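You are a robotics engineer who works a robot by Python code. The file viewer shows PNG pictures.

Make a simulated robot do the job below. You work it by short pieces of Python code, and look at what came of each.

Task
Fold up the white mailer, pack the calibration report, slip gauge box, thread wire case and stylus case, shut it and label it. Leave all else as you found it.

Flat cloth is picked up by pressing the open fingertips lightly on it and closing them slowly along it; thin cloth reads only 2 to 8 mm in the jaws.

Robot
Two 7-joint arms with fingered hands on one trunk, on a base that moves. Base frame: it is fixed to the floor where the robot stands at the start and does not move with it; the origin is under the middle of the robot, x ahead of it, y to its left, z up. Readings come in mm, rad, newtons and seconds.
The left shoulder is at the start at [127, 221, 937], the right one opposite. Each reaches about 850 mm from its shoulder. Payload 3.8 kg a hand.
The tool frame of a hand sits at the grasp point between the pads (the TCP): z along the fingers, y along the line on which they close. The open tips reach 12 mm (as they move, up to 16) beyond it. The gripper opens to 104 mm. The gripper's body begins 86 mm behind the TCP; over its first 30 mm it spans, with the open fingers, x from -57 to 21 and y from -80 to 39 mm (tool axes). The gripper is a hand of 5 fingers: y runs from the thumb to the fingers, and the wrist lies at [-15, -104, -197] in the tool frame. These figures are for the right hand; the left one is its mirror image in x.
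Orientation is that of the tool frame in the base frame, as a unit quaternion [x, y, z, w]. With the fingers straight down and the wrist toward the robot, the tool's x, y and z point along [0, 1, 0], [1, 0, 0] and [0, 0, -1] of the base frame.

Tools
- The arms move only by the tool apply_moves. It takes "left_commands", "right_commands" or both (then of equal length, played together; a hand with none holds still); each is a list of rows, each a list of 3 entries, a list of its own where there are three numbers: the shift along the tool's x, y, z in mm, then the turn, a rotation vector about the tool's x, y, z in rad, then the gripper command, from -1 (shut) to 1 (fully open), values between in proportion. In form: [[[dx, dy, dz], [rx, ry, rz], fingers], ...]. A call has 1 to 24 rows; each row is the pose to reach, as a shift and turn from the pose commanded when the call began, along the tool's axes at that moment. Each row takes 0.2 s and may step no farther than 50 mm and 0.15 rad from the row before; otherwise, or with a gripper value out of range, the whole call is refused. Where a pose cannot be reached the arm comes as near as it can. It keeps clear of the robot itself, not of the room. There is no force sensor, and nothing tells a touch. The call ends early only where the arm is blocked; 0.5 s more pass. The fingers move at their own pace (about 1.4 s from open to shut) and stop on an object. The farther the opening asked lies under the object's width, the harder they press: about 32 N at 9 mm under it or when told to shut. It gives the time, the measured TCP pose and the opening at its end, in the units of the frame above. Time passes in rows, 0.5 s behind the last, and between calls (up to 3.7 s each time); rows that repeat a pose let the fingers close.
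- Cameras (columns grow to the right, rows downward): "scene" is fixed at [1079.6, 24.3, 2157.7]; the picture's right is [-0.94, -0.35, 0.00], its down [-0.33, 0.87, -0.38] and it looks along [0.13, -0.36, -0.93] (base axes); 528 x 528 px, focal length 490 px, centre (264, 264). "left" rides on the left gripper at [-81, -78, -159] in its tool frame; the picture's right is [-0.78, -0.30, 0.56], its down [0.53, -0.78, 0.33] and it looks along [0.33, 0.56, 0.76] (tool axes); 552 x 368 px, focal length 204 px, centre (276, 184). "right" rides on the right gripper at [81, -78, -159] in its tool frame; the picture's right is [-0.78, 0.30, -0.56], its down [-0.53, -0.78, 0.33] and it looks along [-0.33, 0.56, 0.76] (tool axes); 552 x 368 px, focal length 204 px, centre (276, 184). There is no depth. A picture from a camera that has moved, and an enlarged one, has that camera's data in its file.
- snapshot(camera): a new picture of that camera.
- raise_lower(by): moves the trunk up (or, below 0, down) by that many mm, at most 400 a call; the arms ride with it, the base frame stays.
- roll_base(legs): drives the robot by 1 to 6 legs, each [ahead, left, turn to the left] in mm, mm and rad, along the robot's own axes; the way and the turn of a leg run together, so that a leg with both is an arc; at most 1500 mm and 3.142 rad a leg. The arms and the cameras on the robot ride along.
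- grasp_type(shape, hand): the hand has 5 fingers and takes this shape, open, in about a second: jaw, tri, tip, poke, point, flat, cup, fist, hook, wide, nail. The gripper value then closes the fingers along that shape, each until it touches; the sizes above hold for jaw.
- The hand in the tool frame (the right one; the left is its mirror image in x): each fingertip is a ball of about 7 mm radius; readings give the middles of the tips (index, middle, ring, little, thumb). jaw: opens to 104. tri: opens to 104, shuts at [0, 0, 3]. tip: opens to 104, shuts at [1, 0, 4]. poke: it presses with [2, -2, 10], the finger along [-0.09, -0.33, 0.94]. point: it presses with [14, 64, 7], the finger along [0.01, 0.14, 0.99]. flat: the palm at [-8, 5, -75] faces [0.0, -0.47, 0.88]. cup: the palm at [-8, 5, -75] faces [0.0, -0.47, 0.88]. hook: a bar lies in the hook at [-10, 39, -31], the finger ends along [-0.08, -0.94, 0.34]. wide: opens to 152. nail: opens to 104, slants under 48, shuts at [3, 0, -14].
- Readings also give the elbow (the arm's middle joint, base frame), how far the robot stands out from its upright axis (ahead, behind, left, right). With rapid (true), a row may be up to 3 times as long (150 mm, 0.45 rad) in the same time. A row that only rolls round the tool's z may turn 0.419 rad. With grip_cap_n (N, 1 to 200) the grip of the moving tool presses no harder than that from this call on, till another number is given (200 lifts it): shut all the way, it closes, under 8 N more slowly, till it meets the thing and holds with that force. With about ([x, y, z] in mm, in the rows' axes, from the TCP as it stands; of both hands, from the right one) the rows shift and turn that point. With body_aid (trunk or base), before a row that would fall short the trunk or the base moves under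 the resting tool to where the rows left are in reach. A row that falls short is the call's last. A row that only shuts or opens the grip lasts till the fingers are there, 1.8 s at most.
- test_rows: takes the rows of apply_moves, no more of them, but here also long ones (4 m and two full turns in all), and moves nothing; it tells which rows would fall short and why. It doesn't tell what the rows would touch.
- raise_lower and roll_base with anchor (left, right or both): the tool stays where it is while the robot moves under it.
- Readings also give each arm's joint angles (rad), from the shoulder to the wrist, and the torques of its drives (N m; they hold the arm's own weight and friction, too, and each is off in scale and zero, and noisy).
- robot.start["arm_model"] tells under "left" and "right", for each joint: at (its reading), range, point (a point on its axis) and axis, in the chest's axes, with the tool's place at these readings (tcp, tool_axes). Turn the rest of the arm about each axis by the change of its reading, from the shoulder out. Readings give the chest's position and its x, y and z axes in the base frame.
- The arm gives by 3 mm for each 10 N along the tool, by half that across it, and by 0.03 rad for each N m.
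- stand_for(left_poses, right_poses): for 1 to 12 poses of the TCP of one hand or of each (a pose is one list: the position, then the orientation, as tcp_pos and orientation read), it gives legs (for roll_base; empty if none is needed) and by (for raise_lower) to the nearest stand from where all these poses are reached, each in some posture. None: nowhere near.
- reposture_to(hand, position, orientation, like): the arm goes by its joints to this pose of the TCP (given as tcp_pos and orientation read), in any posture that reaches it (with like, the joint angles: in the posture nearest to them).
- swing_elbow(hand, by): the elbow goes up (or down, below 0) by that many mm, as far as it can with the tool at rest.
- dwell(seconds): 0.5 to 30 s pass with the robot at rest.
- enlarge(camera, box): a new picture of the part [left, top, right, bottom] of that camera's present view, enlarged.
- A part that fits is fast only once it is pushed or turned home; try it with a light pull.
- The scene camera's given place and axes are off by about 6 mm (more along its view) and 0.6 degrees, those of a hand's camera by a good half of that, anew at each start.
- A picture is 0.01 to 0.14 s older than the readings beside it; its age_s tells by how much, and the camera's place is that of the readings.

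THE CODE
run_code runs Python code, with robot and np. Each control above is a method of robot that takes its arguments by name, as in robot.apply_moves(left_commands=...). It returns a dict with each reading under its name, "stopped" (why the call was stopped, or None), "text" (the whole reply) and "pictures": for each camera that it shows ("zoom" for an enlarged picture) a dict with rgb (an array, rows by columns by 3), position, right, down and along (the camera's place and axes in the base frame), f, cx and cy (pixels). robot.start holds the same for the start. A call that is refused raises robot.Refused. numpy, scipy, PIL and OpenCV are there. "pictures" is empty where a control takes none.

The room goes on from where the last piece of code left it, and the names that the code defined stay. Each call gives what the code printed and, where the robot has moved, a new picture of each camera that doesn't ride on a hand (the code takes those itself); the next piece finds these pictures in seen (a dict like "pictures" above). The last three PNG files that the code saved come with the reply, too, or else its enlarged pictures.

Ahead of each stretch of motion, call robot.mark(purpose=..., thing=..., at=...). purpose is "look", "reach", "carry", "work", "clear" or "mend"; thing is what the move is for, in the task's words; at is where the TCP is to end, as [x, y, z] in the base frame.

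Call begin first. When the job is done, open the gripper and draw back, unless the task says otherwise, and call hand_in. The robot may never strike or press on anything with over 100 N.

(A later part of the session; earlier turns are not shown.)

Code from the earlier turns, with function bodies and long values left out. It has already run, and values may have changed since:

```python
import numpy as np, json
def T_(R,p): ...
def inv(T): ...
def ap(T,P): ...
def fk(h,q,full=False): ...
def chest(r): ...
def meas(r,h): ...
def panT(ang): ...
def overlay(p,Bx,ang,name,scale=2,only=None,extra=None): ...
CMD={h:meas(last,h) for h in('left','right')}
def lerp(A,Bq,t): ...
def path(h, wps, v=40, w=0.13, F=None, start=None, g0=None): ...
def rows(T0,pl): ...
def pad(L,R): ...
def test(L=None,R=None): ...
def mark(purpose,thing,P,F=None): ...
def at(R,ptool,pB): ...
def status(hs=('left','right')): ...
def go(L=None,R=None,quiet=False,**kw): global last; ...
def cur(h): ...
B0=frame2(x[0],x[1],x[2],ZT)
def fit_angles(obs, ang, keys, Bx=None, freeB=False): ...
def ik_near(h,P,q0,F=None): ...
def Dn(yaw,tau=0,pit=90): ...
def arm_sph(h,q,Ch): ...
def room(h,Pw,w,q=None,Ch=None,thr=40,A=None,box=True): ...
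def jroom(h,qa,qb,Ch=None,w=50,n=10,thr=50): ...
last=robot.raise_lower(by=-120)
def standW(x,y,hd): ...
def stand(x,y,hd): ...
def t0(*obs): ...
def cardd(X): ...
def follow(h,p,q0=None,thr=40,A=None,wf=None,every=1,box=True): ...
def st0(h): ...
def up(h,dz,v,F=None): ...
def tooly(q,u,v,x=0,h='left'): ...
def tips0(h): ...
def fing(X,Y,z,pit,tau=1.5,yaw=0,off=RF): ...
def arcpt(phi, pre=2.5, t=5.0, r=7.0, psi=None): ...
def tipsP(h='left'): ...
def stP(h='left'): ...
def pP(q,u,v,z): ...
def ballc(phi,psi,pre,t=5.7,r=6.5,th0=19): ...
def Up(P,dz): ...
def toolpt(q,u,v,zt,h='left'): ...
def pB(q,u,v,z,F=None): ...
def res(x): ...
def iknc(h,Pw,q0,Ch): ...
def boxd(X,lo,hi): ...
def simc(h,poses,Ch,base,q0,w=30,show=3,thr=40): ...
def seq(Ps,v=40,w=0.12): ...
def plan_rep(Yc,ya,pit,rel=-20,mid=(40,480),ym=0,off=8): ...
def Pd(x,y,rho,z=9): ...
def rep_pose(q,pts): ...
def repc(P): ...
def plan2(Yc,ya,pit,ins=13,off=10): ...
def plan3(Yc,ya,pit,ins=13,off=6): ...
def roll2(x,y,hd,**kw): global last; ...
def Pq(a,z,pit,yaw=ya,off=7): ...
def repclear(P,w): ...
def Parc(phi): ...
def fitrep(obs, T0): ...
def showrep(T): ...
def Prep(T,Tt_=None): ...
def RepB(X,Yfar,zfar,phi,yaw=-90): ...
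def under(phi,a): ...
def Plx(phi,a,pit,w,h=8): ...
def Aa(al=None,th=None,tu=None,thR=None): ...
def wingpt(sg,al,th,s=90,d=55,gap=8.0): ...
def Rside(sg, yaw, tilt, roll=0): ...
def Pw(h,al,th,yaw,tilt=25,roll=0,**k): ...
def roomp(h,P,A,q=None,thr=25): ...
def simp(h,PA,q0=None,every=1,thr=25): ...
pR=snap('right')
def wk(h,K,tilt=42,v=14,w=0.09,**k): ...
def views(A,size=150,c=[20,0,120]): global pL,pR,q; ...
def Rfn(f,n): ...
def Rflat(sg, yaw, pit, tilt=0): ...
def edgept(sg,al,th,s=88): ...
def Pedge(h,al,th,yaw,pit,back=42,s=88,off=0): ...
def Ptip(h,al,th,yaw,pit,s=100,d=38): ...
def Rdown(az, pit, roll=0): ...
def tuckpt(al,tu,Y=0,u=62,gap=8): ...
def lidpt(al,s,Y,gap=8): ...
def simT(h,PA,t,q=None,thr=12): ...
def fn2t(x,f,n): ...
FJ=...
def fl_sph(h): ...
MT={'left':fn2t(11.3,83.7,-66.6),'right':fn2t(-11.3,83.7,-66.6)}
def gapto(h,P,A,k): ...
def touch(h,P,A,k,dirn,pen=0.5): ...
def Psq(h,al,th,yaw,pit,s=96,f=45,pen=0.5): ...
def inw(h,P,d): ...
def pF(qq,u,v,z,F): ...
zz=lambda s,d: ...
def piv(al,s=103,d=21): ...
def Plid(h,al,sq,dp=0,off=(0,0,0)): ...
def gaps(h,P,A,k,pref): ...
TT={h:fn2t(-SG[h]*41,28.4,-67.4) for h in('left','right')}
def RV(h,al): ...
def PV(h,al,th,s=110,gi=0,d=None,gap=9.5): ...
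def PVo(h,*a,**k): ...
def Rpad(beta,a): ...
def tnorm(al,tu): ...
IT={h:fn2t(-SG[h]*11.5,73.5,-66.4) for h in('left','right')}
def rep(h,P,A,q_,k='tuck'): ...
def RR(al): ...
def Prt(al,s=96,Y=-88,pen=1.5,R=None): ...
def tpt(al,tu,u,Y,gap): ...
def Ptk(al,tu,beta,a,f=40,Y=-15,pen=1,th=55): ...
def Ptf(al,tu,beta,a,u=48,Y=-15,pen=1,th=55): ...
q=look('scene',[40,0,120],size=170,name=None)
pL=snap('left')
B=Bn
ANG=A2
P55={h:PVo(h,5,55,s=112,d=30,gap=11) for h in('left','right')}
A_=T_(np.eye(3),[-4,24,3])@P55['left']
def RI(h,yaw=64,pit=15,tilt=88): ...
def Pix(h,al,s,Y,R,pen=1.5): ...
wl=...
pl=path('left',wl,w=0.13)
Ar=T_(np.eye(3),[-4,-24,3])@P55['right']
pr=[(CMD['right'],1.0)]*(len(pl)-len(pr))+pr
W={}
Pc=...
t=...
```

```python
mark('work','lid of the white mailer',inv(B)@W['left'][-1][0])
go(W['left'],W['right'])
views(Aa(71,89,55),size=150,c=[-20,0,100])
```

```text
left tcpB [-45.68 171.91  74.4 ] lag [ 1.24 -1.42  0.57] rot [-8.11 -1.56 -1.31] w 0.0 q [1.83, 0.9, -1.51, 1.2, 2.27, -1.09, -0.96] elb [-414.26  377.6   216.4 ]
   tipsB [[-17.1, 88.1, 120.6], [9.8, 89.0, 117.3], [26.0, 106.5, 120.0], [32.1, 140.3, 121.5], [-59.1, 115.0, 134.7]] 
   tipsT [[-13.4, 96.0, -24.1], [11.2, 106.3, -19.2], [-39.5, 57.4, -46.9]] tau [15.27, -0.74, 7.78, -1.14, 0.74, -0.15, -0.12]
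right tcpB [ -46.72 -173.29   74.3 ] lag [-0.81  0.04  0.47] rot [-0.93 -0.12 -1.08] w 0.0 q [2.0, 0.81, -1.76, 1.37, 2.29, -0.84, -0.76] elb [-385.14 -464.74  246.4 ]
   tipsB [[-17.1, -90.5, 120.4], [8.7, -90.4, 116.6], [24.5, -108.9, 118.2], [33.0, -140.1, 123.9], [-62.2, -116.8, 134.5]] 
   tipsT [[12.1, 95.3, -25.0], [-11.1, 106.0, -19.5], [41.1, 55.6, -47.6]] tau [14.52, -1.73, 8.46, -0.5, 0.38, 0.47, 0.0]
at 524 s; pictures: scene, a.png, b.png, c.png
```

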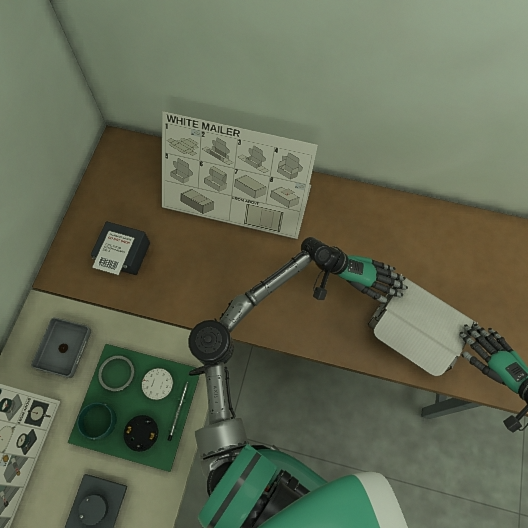

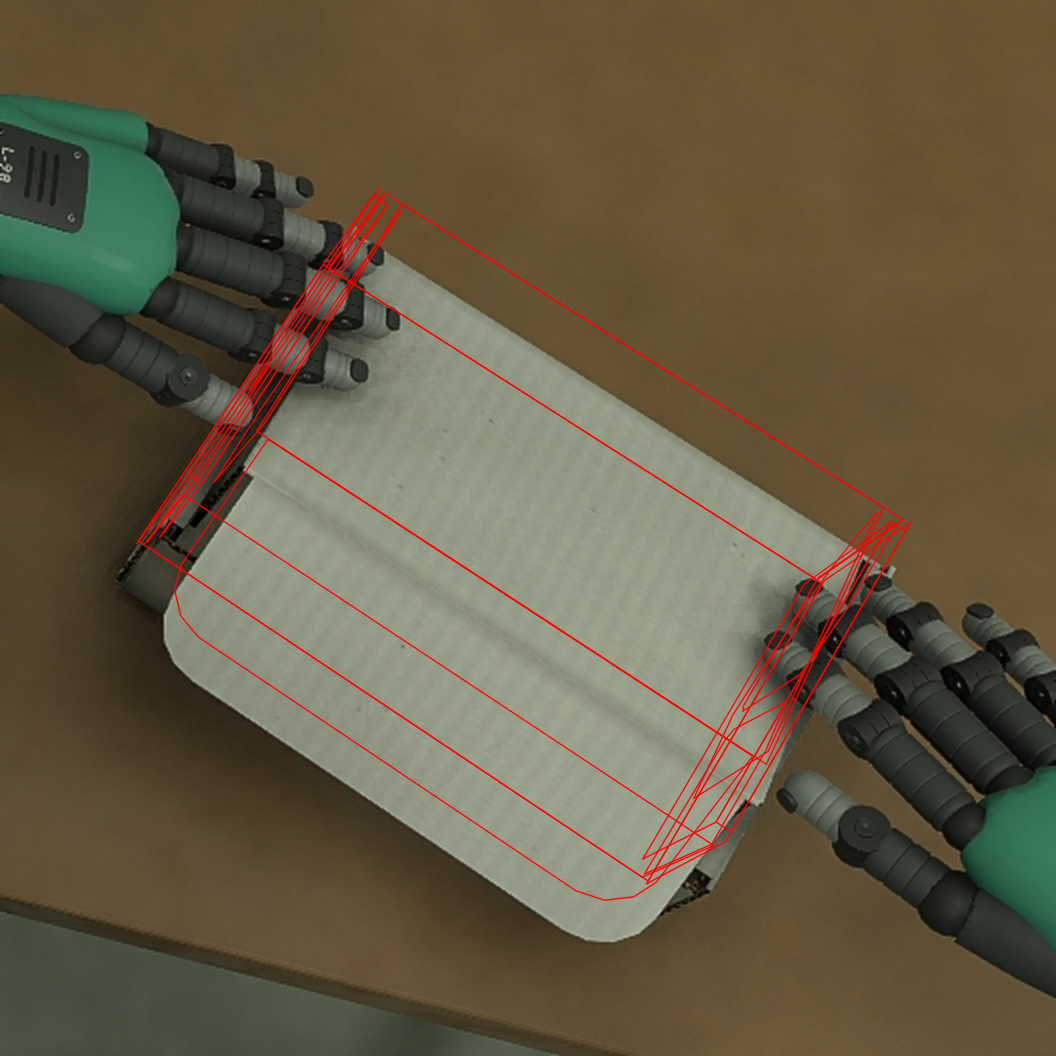

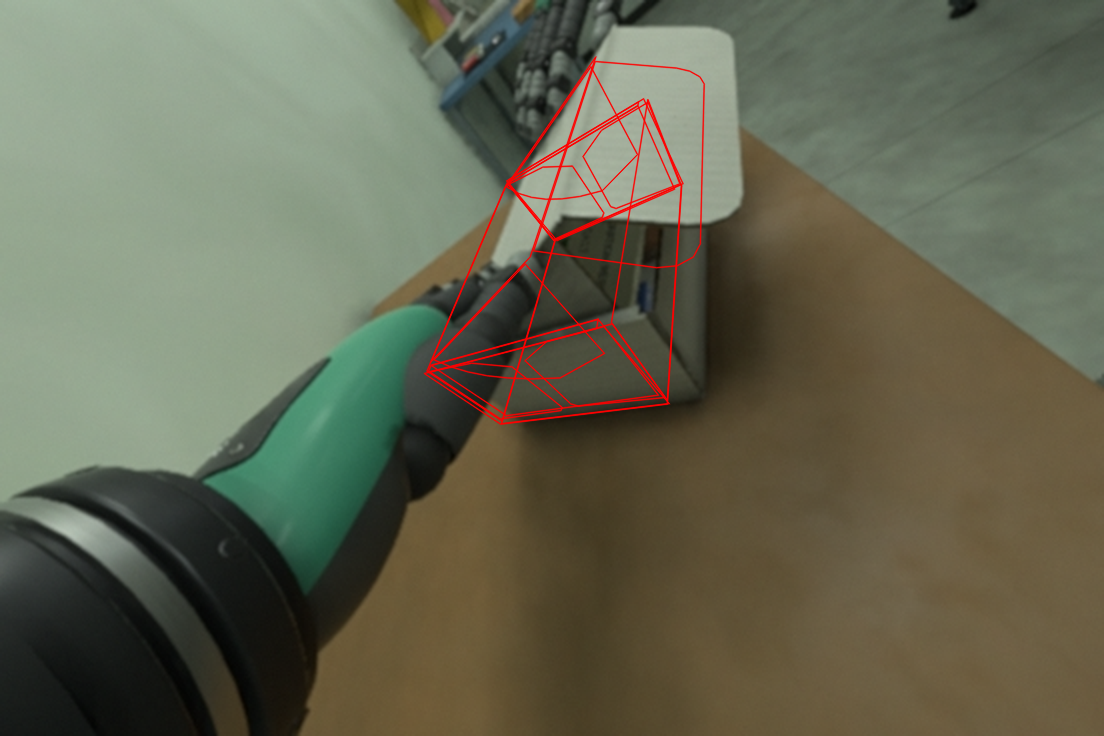

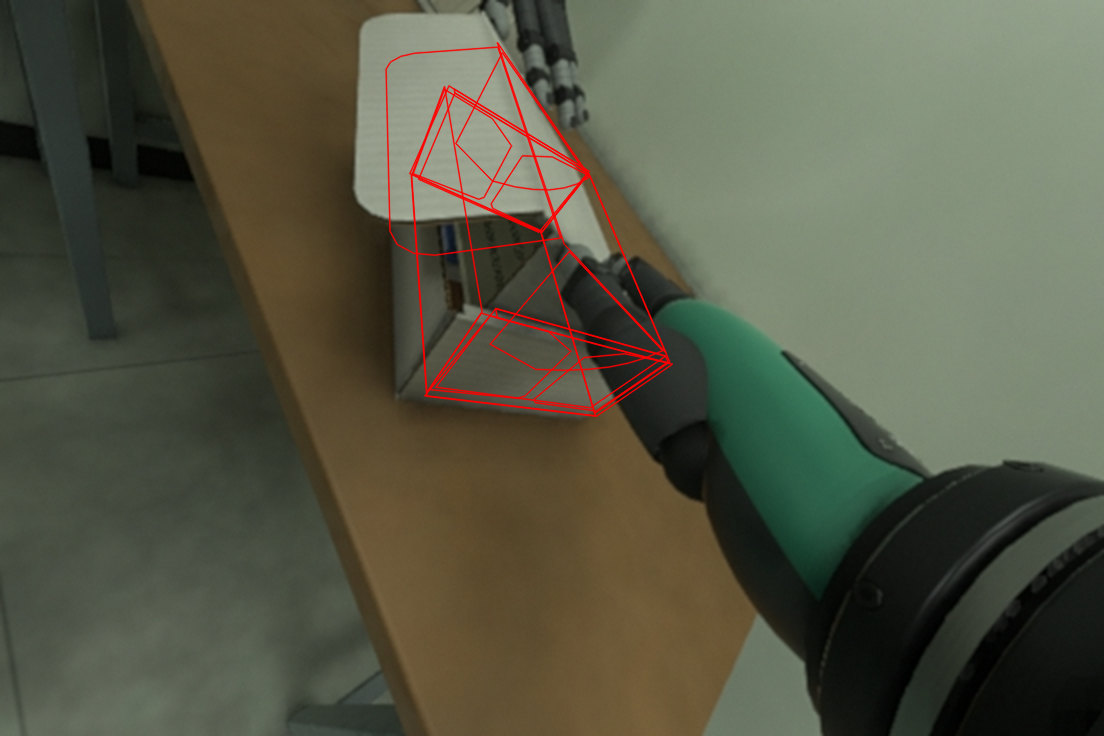

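```python
obs=[(q,'base',(-73,114,-1.5),116,582),(q,'lid',(293,102.5,-1.5),243,467),(q,'lid',(293,-102.5,-1.5),761,805),(q,'wingL',(261,174,-1),192,525),(q,'back',(153,-110.5,-1.5),893,568),(q,'front',(-153,-110.5),706,893),
(pL,'base',(-73,114,-1.5),707,400),(pR,'base',(-73,-114,-1.5),396,400),(pL,'front',(-153,110.5),648,313),(pR,'front',(-153,-110.5),456,312),(pL,'lid',(293,-102.5,-1.5),613,26),(pR,'lid',(293,102.5,-1.5),483,12),(q,'tuck',(369,78,-1.5),190,680),(q,'tuck',(369,-78,-1.5),570,933)]
A2,Bn=fit_angles(obs,Aa(63,88,55),['lid','wingL','tuck'],freeB=True)
overlay(q,Bn,A2,'a.png',2);overlay(pL,Bn,A2,'b.png',2);overlay(pR,Bn,A2,'c.png',2)
for h in('left','right'): print((ap(inv(panT(A2)['lid'])@inv(Bn)@meas(last,h),last[h+'_fingertips'])-[153,0,0]).round(1).tolist())
M=inv(B0)@Bn;print(M[:2,3],np.degrees(np.arctan2(M[1,0],M[0,0])),ap(M,[[-73,-114,0]]))
```

```text
{'lid': np.float64(68.2), 'wingL': np.float64(88.3), 'tuck': np.float64(57.9)} [-19.22  -3.41   0.35] res [2.25 1.29 1.32 0.6  3.02 2.4  3.4  1.15 3.21 4.2  2.45 2.57 1.22 0.19]
[[79.0, 91.5, -7.1], [52.9, 92.2, -14.4], [38.8, 109.6, -23.1], [33.5, 143.4, -26.9], [123.1, 118.7, -4.2]]
[[79.9, -87.1, -6.5], [54.6, -87.1, -12.9], [40.8, -105.8, -20.4], [35.2, -137.0, -28.8], [127.1, -113.2, -2.3]]
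[-15.74  18.7 ] -21.251501765027367 [[-125.1   -61.09    0.  ]]
at 524 s; pictures: a.png, b.png, c.png
```

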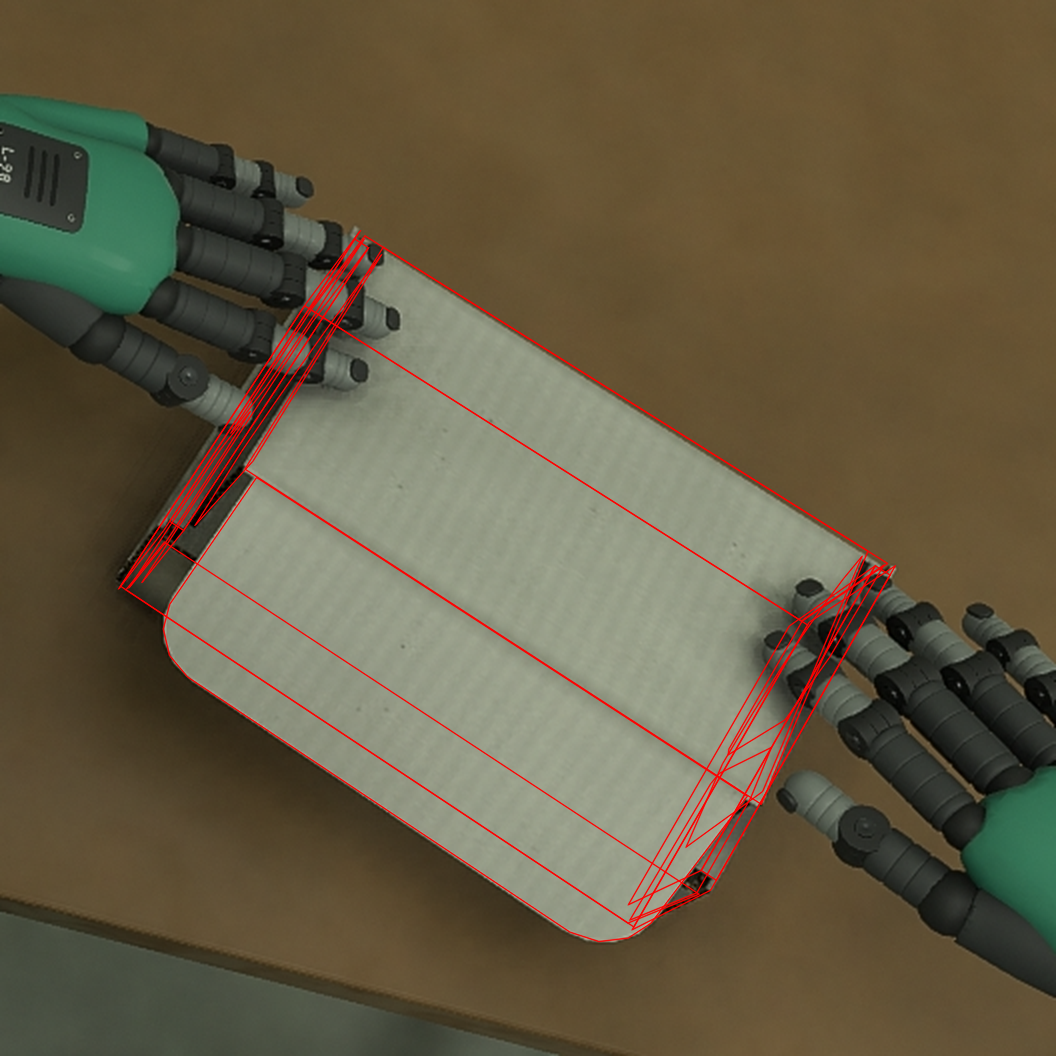

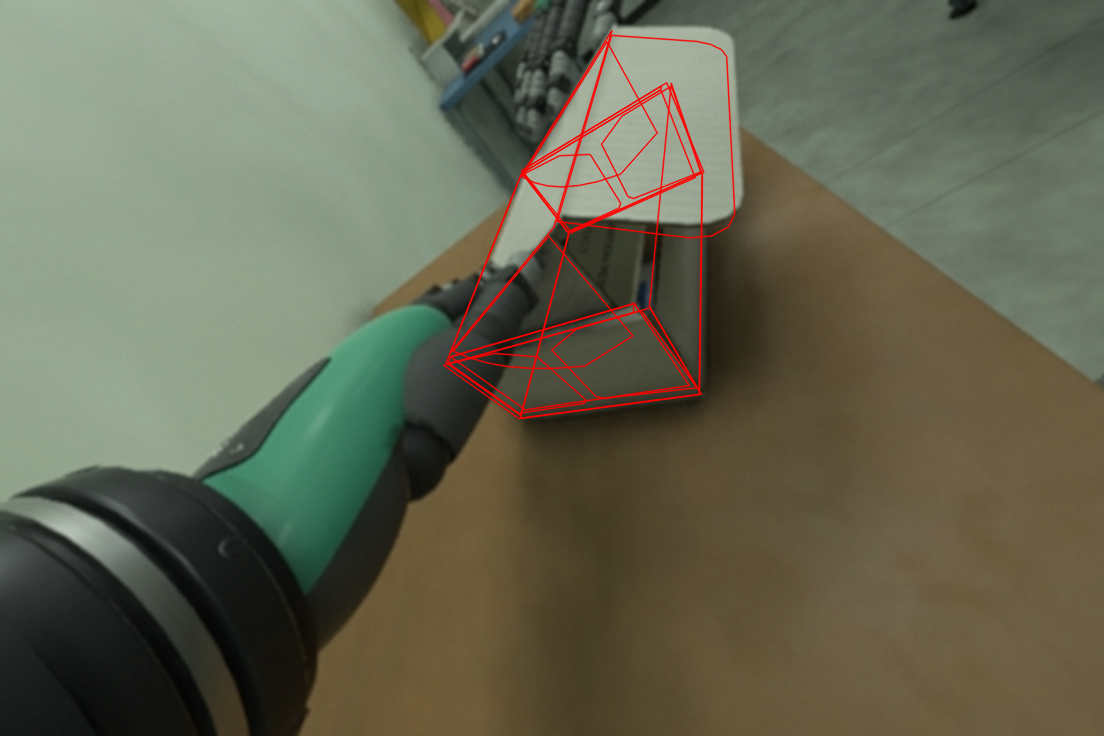

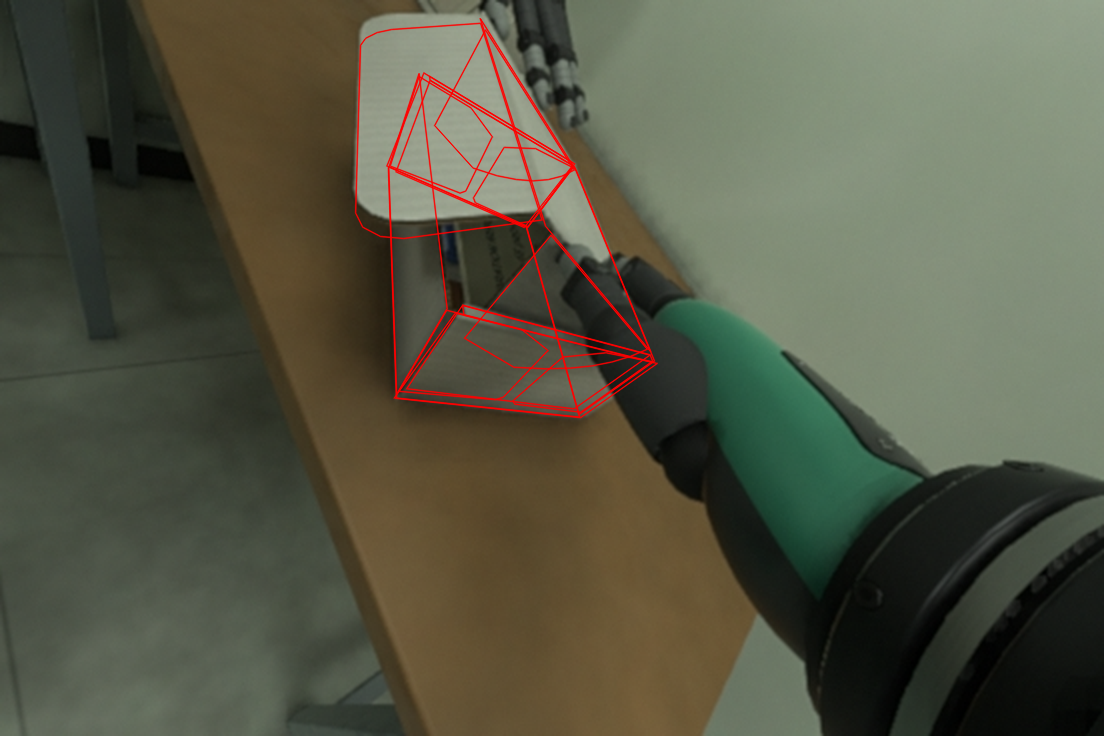

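```python
B=Bn;Bb=inv(B0)@B;ANG=Aa(67,88,53)
PC={h:cur(h) for h in('left','right')}
def arc(h,al,al0=67,s=79.5,ds=0): return T_(np.eye(3),lidpt(al,s+ds,0,7)-lidpt(al0,s,0,7))@PC[h]
W={h:path(h,[(arc(h,77),None,7)]) for h in PC}
mark('work','lid of the white mailer',arc('left',77))
go(W['left'],W['right'],quiet=True)
last=robot.dwell(seconds=2.0)
W={h:path(h,[(arc(h,62,ds=2),None,11),(arc(h,48,ds=5),None,11),(arc(h,38,ds=8),None,11)]) for h in PC}
for h in W: print(len(W[h]),roomp(h,inv(B)@W[h][-1][0],Aa(38,88,53),None,10))
mark('clear','lid of the white mailer',inv(B)@W['left'][-1][0])
go(W['left'],W['right'])
views(Aa(42,88,53),size=150,c=[-20,0,100])
```

```text
6 ['lid:ixD* -4,ixD -4', 'wingL:ixD -1,ixD -1']
6 ['lid:ixD* -4,ixD -4', 'wingR:ixM -2,thD* -1']
left tcpB [ -5.41 176.24 109.2 ] lag [-1.29 -0.67 -0.13] rot [-3.62 -1.66 -3.97] w 95.9 q [1.9, 0.79, -1.52, 1.02, 2.29, -1.18, -0.98] elb [-374.18  362.37  236.2 ]
   tipsB [[24.2, 92.7, 156.1], [49.3, 92.6, 151.8], [65.7, 110.0, 154.5], [72.5, 144.4, 156.1], [-19.4, 119.2, 169.3]] 
   tipsT [[-11.5, 96.4, -25.2], [11.2, 106.3, -19.2], [-39.5, 57.4, -46.9]] tau [16.67, -0.4, 7.57, -1.28, 0.78, 0.27, 0.04]
right tcpB [  -4.01 -170.12  110.5 ] lag [ 1.23 -0.37  1.17] rot [-3.73  0.19 -1.15] w 0.0 q [2.02, 0.72, -1.71, 1.21, 2.31, -0.95, -0.78] elb [-355.53 -437.88  258.5 ]
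   tipsB [[25.5, -89.4, 150.6], [52.0, -87.4, 152.6], [67.6, -106.1, 154.2], [76.0, -137.3, 160.0], [-19.1, -113.4, 170.5]] 
   tipsT [[11.6, 92.0, -19.9], [-11.1, 106.0, -19.5], [41.1, 55.6, -47.6]] tau [15.7, -1.32, 8.68, -0.74, 0.57, 0.8, 0.03]
at 529 s; pictures: scene, a.png, b.png, c.png
```

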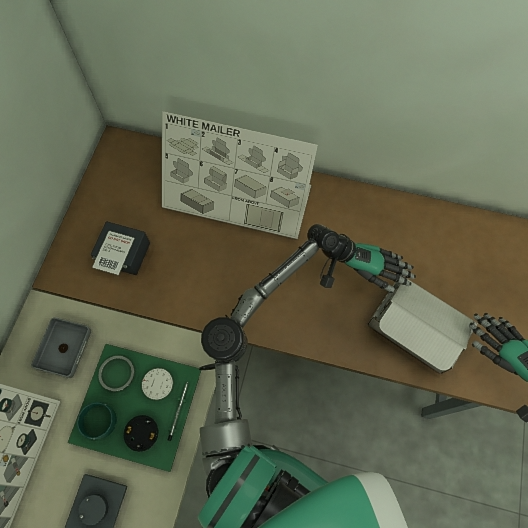

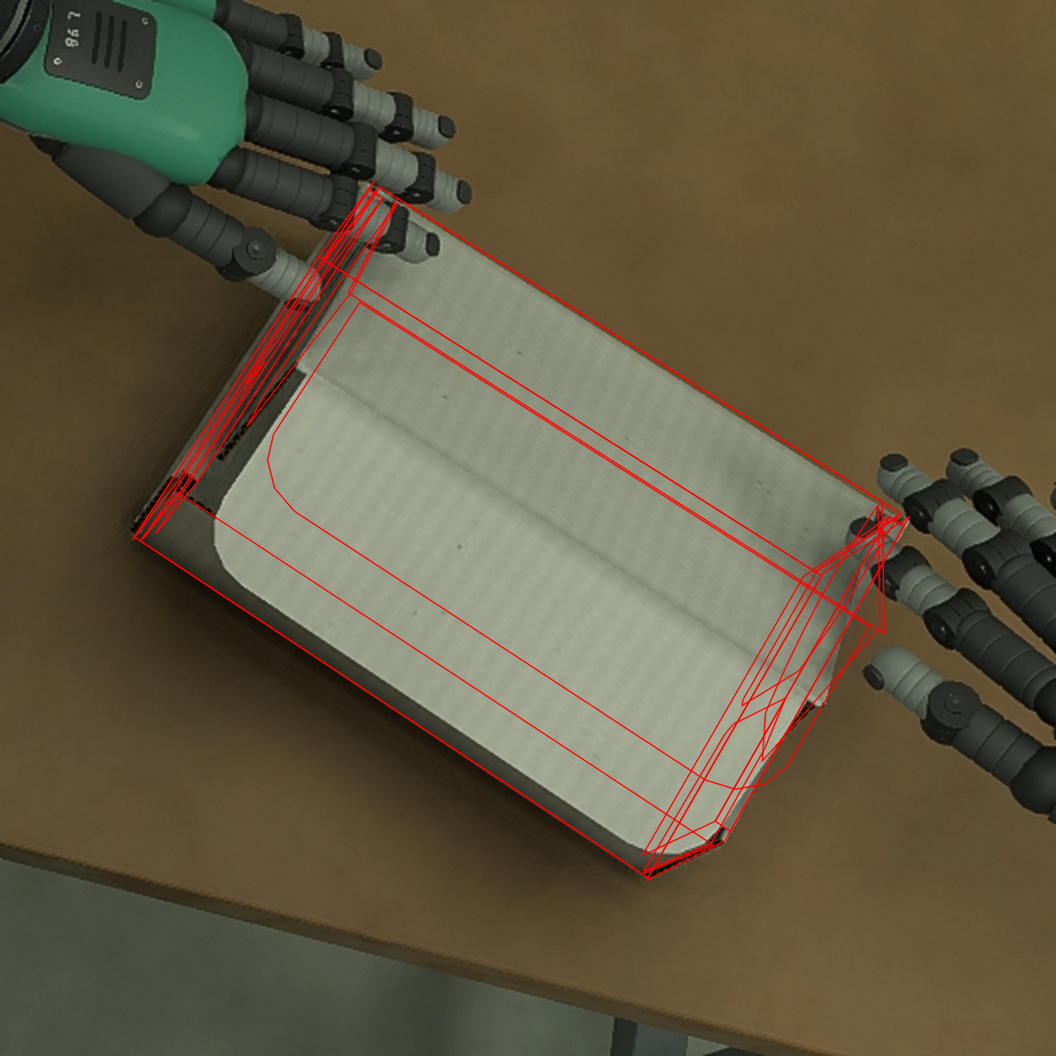

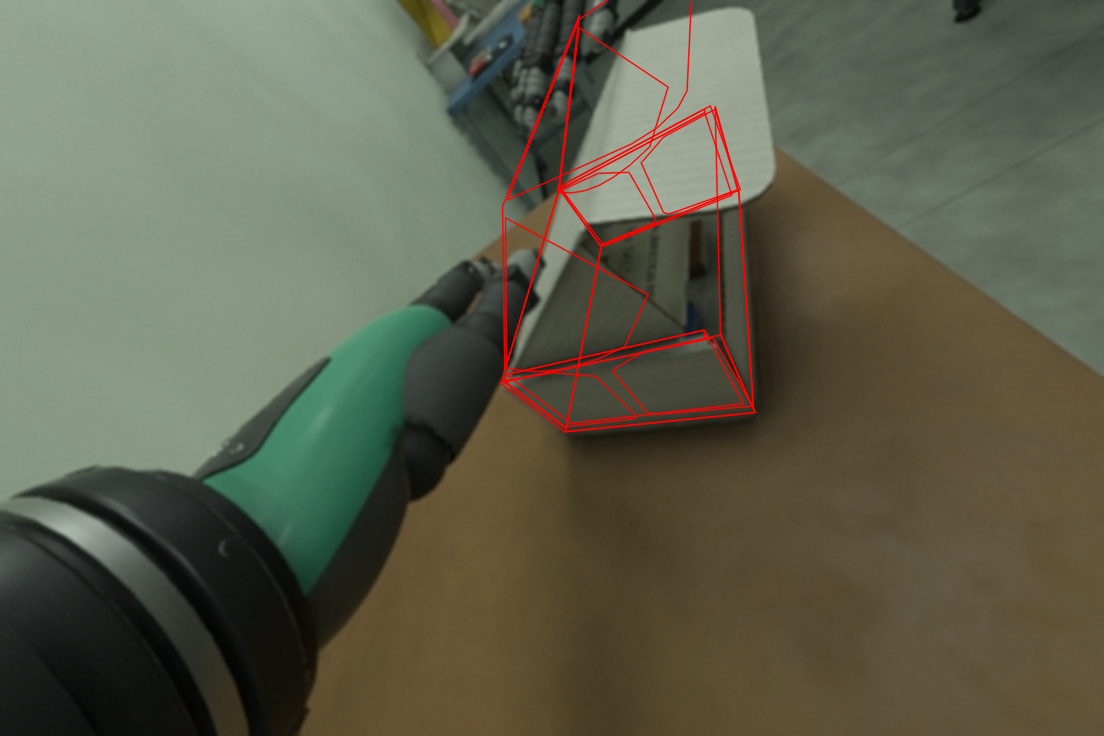

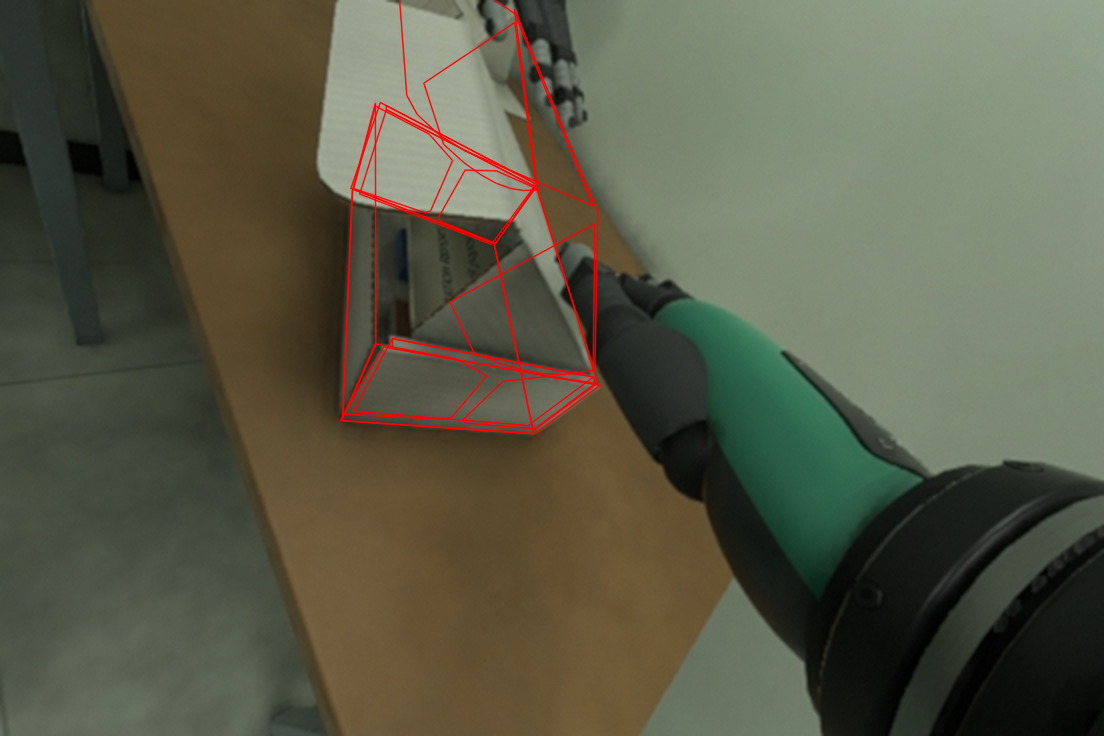

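```python
obs=[(q,'base',(-73,114,-1.5),130,530),(q,'base',(-73,-114,-1.5),647,880),(q,'lid',(293,102.5,-1.5),297,367),(q,'lid',(293,-102.5,-1.5),824,706),(q,'wingL',(261,174,-1),220,458),(q,'back',(153,-110.5,-1.5),905,514),
(pL,'base',(-73,114,-1.5),758,415),(pR,'base',(-73,-114,-1.5),342,420),(pL,'lid',(293,-102.5,-1.5),627,31),(pL,'lid',(293,102.5,-1.5),579,226),(pR,'lid',(293,-102.5,-1.5),524,221),(pL,'wingL',(261,174,-1),688,326),(pR,'wingR',(261,-174,-1),413,333),
(q,'tuck',(369,78,-1.5),241,586),(q,'tuck',(369,-78,-1.5),622,838),(pL,'tuck',(369,78,-1.5),776,172),(pR,'tuck',(369,-78,-1.5),317,162)]
A2,Bn=fit_angles(obs,Aa(57,88,53),['lid','wingL','wingR','tuck'],freeB=True)
overlay(q,Bn,A2,'a.png',2);overlay(pL,Bn,A2,'b.png',2);overlay(pR,Bn,A2,'c.png',2)
Ts=panT(A2);print('hinge',ap(Ts['lid'],[292,0,0]),'tip',ap(Ts['tuck'],[369,0,0]),'rim',ap(Ts['front'],[-153,0,0]))
```

```text
{'lid': np.float64(55.6), 'wingL': np.float64(90.0), 'wingR': np.float64(89.4), 'tuck': np.float64(53.9)} [-0.92  1.21 -0.16] res [3.35 1.88 2.16 1.59 1.26 1.96 1.28 2.18 1.48 2.31 4.53 3.44 0.66 2.77 4.28 1.92 2.53]
hinge [-40.91   0.   163.56] tip [-113.75    0.    138.61] rim [-76.59   0.    83.67]
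at 529 s; pictures: a.png, b.png, c.png
```

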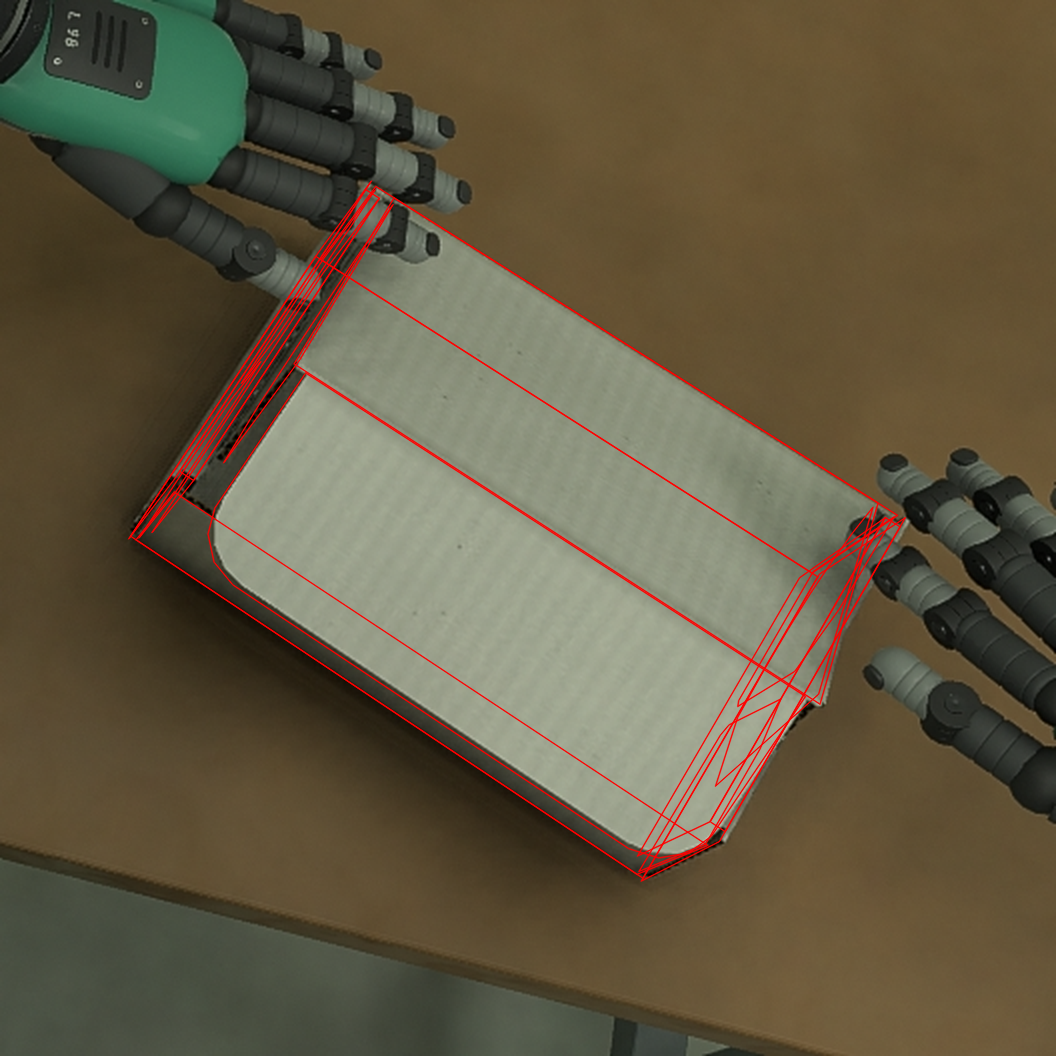

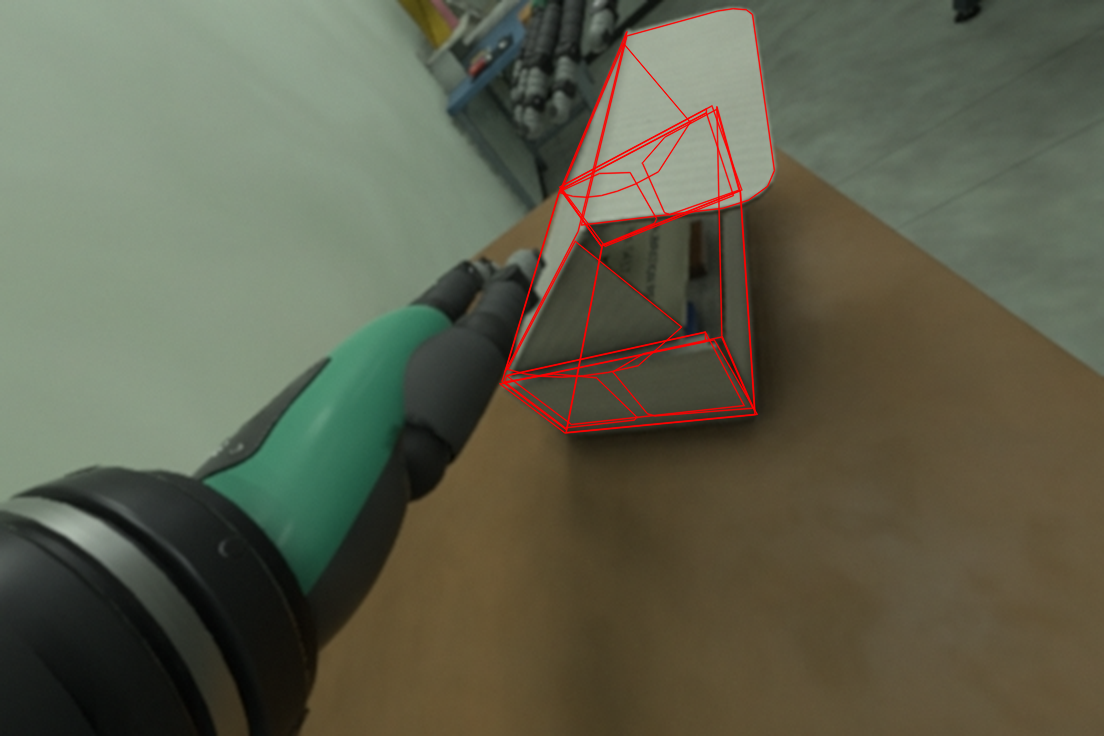

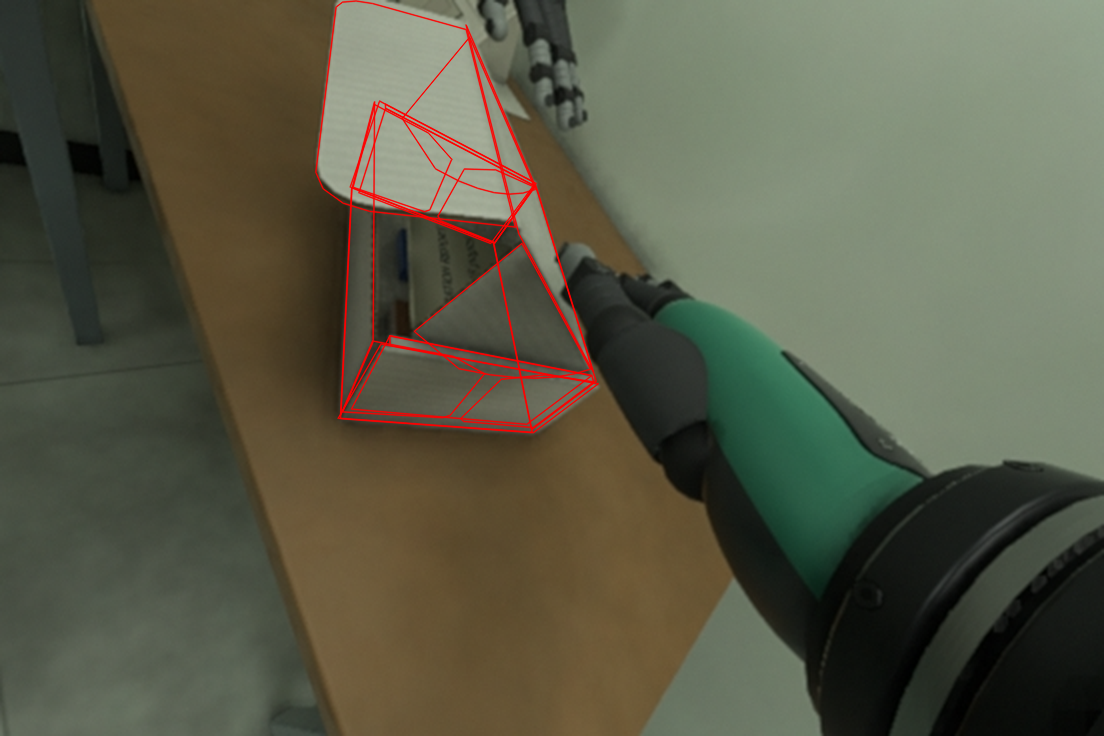

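```python
B=Bn;Bb=inv(B0)@B;ANG=Aa(55.6,89,53.5)
def tpt(al,tu,u,Y,gap): return ap(panT(Aa(al,89,tu))['tuck'],[293+u,Y,-gap])
def Ptf(al,tu,beta,a,u=48,Y=-15,pen=1):
    P=at(Rpad(beta,a),MT['left'],tpt(al,tu,u,Y,8));return touch('left',P,Aa(al,89,tu),'tuck',tnorm(al,tu),pen)
def RR(al): return Rflat(-1,60,np.interp(al,[55,90],[30,20]),np.interp(al,[55,90],[62,86]))
def Prt(al,s=85,Y=-38,pen=1.5):
    P=at(RR(al),IT['right'],lidpt(al,s,Y,8));A=Aa(al,89);return touch('right',P,A,'lid',panT(A)['lid'][:3,2],pen+1.5)
q_=np.array(last['right_joint angles'])
for al in(55,64,75,90):
    P=Prt(al);q_,e=ik_near('right',P,q_);T=inv(panT(Aa(al))['lid'])@P
    print(al,[(ap(T,fn2t(*FJ[f_][3]))-[153,0,0]).round(0).tolist() for f_ in FJ],q_.round(2).tolist(),round(e,3),roomp('right',P,Aa(al,89,100),q_,12))
q_=np.array([1.85,1.0,-1.76,2.08,1.2,-0.56,0.4])
for al,tu,u,be in((55.6,53,62,0),(55.6,70,60,0),(55.6,85,57,0),(55.6,98,54,0),(55.6,108,52,0),(64,104,38,0)):
    q_=rep('left',Ptf(al,tu,be,30,u=u,Y=-28),Aa(al,89,tu),q_);print('    elbow',ap(inv(B0)@chest(last),fk('left',q_,True)[1][3]).round(0))
```

```text
55 [[85.0, -38.0, -7.0], [61.0, -45.0, -7.0], [51.0, -66.0, -8.0], [49.0, -99.0, -12.0], [136.0, -53.0, -14.0]] [2.13, 0.56, -1.84, 1.18, 2.36, -1.12, -0.19] 0.0 ['lid:miD* -3,ixD* -3', 'tuck:thD* 6,thD 7', 'wingR:liD* 6,liD 6']
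64 [[85.0, -38.0, -8.0], [61.0, -44.0, -7.0], [50.0, -65.0, -8.0], [47.0, -98.0, -13.0], [135.0, -54.0, -18.0]] [2.12, 0.62, -1.84, 1.28, 2.31, -1.02, -0.26] 0.0 ['lid:miD* -3,riD* -2', 'tuck:thD* 10,thD 11', 'wingR:liD* 7,liD 8']
75 [[85.0, -38.0, -10.0], [61.0, -43.0, -7.0], [48.0, -63.0, -8.0], [44.0, -96.0, -14.0], [134.0, -56.0, -23.0]] [2.1, 0.68, -1.85, 1.39, 2.24, -0.91, -0.34] 0.0 ['lid:miD* -3,riD* -2', 'wingR:liD* 9,liD 9']
90 [[85.0, -38.0, -12.0], [61.0, -41.0, -7.0], [47.0, -61.0, -7.0], [40.0, -93.0, -14.0], [131.0, -59.0, -29.0]] [2.07, 0.74, -1.87, 1.5, 2.14, -0.74, -0.44] 0.0 ['lid:miD* -3,riD* -3', 'wingR:liD* 10,liD 11', 'inR:liD* 11,liD 11']
56 53 [-104.  -28.  155.] riD* u 60 tips u [81, 62, 60, 70] [1.8, 1.11, -1.56, 2.45, 0.57, -0.89, 1.18] 0.0 ['tuck:riD* -1,riD 1']
    elbow [-275.  573.  213.]
56 70 [-98. -28. 138.] riD* u 59 tips u [77, 60, 59, 67] [1.76, 1.1, -1.58, 2.42, 0.5, -0.87, 1.2] 0.0 ['tuck:riD* -1,riD 1']
    elbow [-274.  571.  206.]
56 85 [-87. -28. 127.] riD* u 57 tips u [70, 57, 57, 64] [1.73, 1.08, -1.6, 2.38, 0.47, -0.84, 1.2] 0.0 ['tuck:riD* -1,riD 2']
    elbow [-271.  567.  202.]
56 98 [-77. -28. 120.] riD* u 54 tips u [63, 54, 54, 59] [1.72, 1.06, -1.61, 2.34, 0.45, -0.81, 1.2] 0.0 ['tuck:riD* -1,riD 2']
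    elbow [-268.  563.  199.]
56 108 [-68. -28. 116.] riD* u 53 tips u [58, 52, 53, 56] [1.71, 1.05, -1.61, 2.31, 0.45, -0.79, 1.19] 0.0 ['tuck:riD* -1,riD 2']
    elbow [-266.  559.  198.]
64 104 [-71. -28. 111.] riD* u 39 tips u [43, 38, 39, 42] [1.7, 1.05, -1.61, 2.32, 0.42, -0.8, 1.21] 0.0 ['tuck:riD* -1,riD 2']
    elbow [-267.  561.  195.]
at 529 s; pictures: none, as the robot has not moved
```

```python
def RR(al): return Rflat(-1,60,np.interp(al,[55,90],[30,20]),np.interp(al,[55,90],[63,93]))
AL=55.6;nl=panT(Aa(AL))['lid'][:3,2]
Pe=Prt(AL,s=82,pen=-1.5);Pc=cur('right')
pr=path('right',[(at(lerp(Pc,Pe,0.6)[:3,:3],IT['right'],lidpt(AL,82,-62,26)),None,20),(Pe,None,10)],w=0.1)
Pc=cur('left');KT=[(53,64),(70,61),(85,57),(97,53),(106,50)]
PT=[Ptf(AL,tu,0,36,u=u,Y=-30,pen=p_) for (tu,u),p_ in zip(KT,(0,2,3,3.5,3.5))]
n0=tnorm(AL,53)
wl=[(at(lerp(Pc,PT[0],0.25)[:3,:3],MT['left'],[22,92,186]),None,25),(at(lerp(Pc,PT[0],0.7)[:3,:3],MT['left'],[-55,42,203]),None,35),(T_(np.eye(3),-26*n0+[0,8,0])@PT[0],None,32),(T_(np.eye(3),-6*n0)@PT[0],None,16)]
pl=path('left',wl,w=0.12);print(len(pl),len(pr))
for h,p in(('left',pl),('right',pr)):
    q_=np.array(last[h+'_joint angles'])
    for P,g in p:
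        P=inv(B)@P;q_,e=ik_near(h,P,q_);print(h,ap(P,MT[h]).round(0),q_.round(2).tolist(),round(e,3),roomp(h,P,ANG,q_,12))
    if h=='left':
        for P,(tu,u) in zip(PT,KT): q_=rep('left',P,Aa(AL,89,tu),q_)
pf=path('left',[(P,None,9) for P in PT],start=pl[-1][0]);print(len(pf))
def mind(PL,PR):
    a,_=fl_sph('left');b,_=fl_sph('right');A=ap(PL,a[:,:3]);Bq=ap(PR,b[:,:3]);return (np.linalg.norm(A[:,None]-Bq[None],axis=2)-a[:,3,None]-b[None,:,3]).min()
Lp,Rp_,n=pad(pl+pf,pr);print([round(mind(l[0],r[0])) for l,r in zip(Lp,Rp_)])
test(pl+pf,pr)
```

```text
10 7
left [ 36.  93. 169.] [1.93, 0.91, -1.53, 1.24, 2.25, -1.07, -0.85] 0.0 []
left [ 21.  91. 186.] [1.96, 1.01, -1.55, 1.43, 2.2, -0.97, -0.72] 0.0 []
left [ -2.  76. 192.] [1.99, 1.12, -1.58, 1.66, 2.11, -0.83, -0.53] 0.0 []
left [-26.  60. 197.] [2.04, 1.2, -1.63, 1.86, 1.96, -0.71, -0.31] 0.0 []
left [-49.  45. 202.] [2.09, 1.26, -1.67, 2.04, 1.74, -0.63, -0.03] 0.0 []
left [-68.  27. 198.] [2.11, 1.28, -1.71, 2.17, 1.49, -0.59, 0.26] 0.0 []
left [-86.   8. 191.] [2.1, 1.27, -1.72, 2.29, 1.22, -0.59, 0.57] 0.0 []
left [-104.  -11.  185.] [2.06, 1.24, -1.71, 2.39, 0.94, -0.65, 0.86] 0.0 []
left [-113.  -24.  175.] [2.02, 1.2, -1.71, 2.44, 0.77, -0.7, 1.03] 0.0 []
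left [-109.  -30.  162.] [1.98, 1.17, -1.72, 2.42, 0.69, -0.7, 1.07] 0.0 ['tuck:riD* 7,riD 8']
56 53 [-107.  -30.  156.] riD* u 60 tips u [85, 64, 60, 66] [1.96, 1.17, -1.73, 2.42, 0.67, -0.69, 1.08] 0.0 ['tuck:riD* 0,riD 2']
56 70 [-99. -30. 138.] riD* u 58 tips u [79, 61, 58, 64] [1.91, 1.15, -1.74, 2.38, 0.59, -0.67, 1.11] 0.0 ['tuck:riD* -2,riD 0']
56 85 [-87. -30. 127.] riD* u 55 tips u [71, 57, 55, 60] [1.89, 1.13, -1.75, 2.34, 0.55, -0.64, 1.12] 0.0 ['tuck:riD* -3,riD -1']
56 97 [-77. -30. 122.] riD* u 52 tips u [63, 53, 52, 56] [1.87, 1.11, -1.76, 2.3, 0.54, -0.62, 1.12] 0.0 ['tuck:riD* -3,riD -1']
56 106 [-69. -30. 119.] riD* u 50 tips u [57, 50, 50, 53] [1.87, 1.09, -1.76, 2.27, 0.55, -0.6, 1.11] 0.0 ['tuck:riD* -4,riD -1']
right [ 50. -82. 149.] [2.04, 0.69, -1.74, 1.2, 2.31, -0.98, -0.67] 0.0 ['lid:thD* 8,thD 9', 'wingR:thD* 11,thD 12']
right [ 47. -75. 147.] [2.07, 0.66, -1.77, 1.19, 2.31, -1.01, -0.56] 0.0 ['lid:thD* 10,thD 11']
right [ 44. -69. 143.] [2.09, 0.63, -1.79, 1.18, 2.32, -1.05, -0.46] 0.0 ['lid:thD* 12']
right [ 41. -62. 139.] [2.1, 0.61, -1.8, 1.17, 2.33, -1.07, -0.39] 0.0 ['lid:thD* 11,thD 12']
right [ 38. -56. 135.] [2.11, 0.59, -1.81, 1.17, 2.34, -1.08, -0.33] 0.0 ['lid:ixD* 9,thD* 9']
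right [ 35. -51. 130.] [2.12, 0.57, -1.83, 1.17, 2.34, -1.1, -0.27] 0.0 ['lid:ixD* 5,ixD 6', 'tuck:thD* 10,thD 10']
right [ 31. -45. 125.] [2.12, 0.55, -1.84, 1.16, 2.36, -1.12, -0.21] 0.0 ['lid:ixD* 0,miD* 0', 'tuck:thD* 8,thD 8', 'wingR:liD* 10,liD 10']
7
[157, 151, 133, 118, 103, 85, 72, 73, 75, 71, 69, 68, 68, 66, 64, 61, 57]
17 rows: every row is in reach
left fingertips at the last pose, as now bent (base frame): [[780.0, -349.0, 970.0], [786.0, -374.0, 970.0], [806.0, -385.0, 972.0], [840.0, -385.0, 966.0], [797.0, -299.0, 972.0]]
right fingertips at the last pose, as now bent (base frame): [[758.0, -444.0, 986.0], [747.0, -466.0, 975.0], [724.0, -471.0, 971.0], [691.0, -466.0, 976.0], [753.0, -407.0, 1024.0]]
at 529 s; pictures: scene
```

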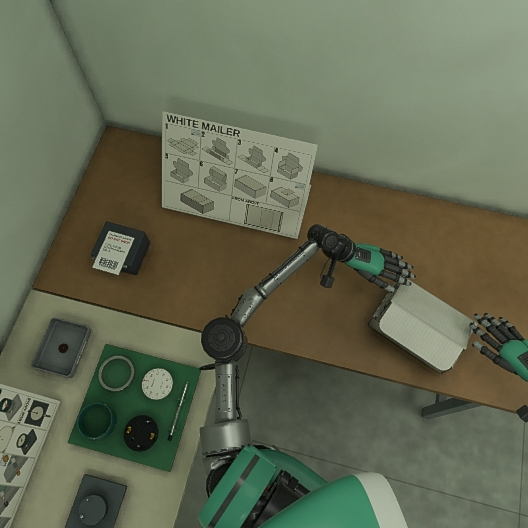

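```python
def RR(al): return Rflat(-1,60,np.interp(al,[55,90],[30,20]),np.interp(al,[55,90],[56,93]))
Pe=Prt(AL,s=84,pen=-1.5);Pc=cur('right')
pr=path('right',[(at(lerp(Pc,Pe,0.6)[:3,:3],IT['right'],lidpt(AL,82,-62,28)),None,20),(Pe,None,10)],w=0.1)
print([roomp('right',inv(B)@P,ANG,None,8) for P,g in pr])
pf=path('left',[(P,None,9) for P in PT[:3]],start=pl[-1][0])
mark('reach','tuck flap of the white mailer',PT[0])
if go(pl,pr,quiet=True):
    mark('work','tuck flap of the white mailer',PT[2])
    go(pf)
status(['right'])
views(Aa(AL,89,85),size=150,c=[-40,0,100])
```

```text
[[], [], [], [], [], [], ['lid:riD* 6,miD* 7'], ['lid:riD* -0,miD* 1', 'wingR:liD* 6,liD 6']]
left tcpB [-162.24    8.08   60.7 ] lag [-0.56 -1.97  0.33] rot [-4.31 -3.24 -0.83] w 95.9 q [1.89, 1.13, -1.75, 2.34, 0.55, -0.64, 1.12] elb [-448.39  420.85  220.1 ]
   tipsB [[-109.9, -44.1, 128.6], [-87.2, -32.5, 127.9], [-83.0, -9.8, 128.7], [-90.6, 23.6, 125.8], [-162.5, -40.5, 129.3]] 
   tipsT [[-11.5, 96.4, -25.2], [11.2, 106.3, -19.2], [-39.5, 57.4, -46.9]] tau [10.15, 0.05, 7.66, -1.34, -0.27, 0.04, 0.02]
right tcpB [ -57.33 -106.01  125.9 ] lag [ 1.    0.35 -0.55] rot [1.07 2.56 6.73] w 0.0 q [2.12, 0.55, -1.84, 1.14, 2.42, -1.14, -0.15] elb [-334.89 -396.71  286.2 ]
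   tipsB [[9.4, -38.3, 139.3], [31.2, -43.5, 126.9], [40.0, -65.5, 121.0], [41.9, -98.2, 123.0], [-23.4, -53.0, 181.5]] 
   tipsT [[11.1, 93.2, -20.0], [-11.1, 106.0, -19.5], [41.1, 55.6, -47.6]] tau [16.33, -1.05, 8.37, -1.96, 0.65, 0.52, -0.04]
at 533 s; pictures: scene, a.png, b.png, c.png
```

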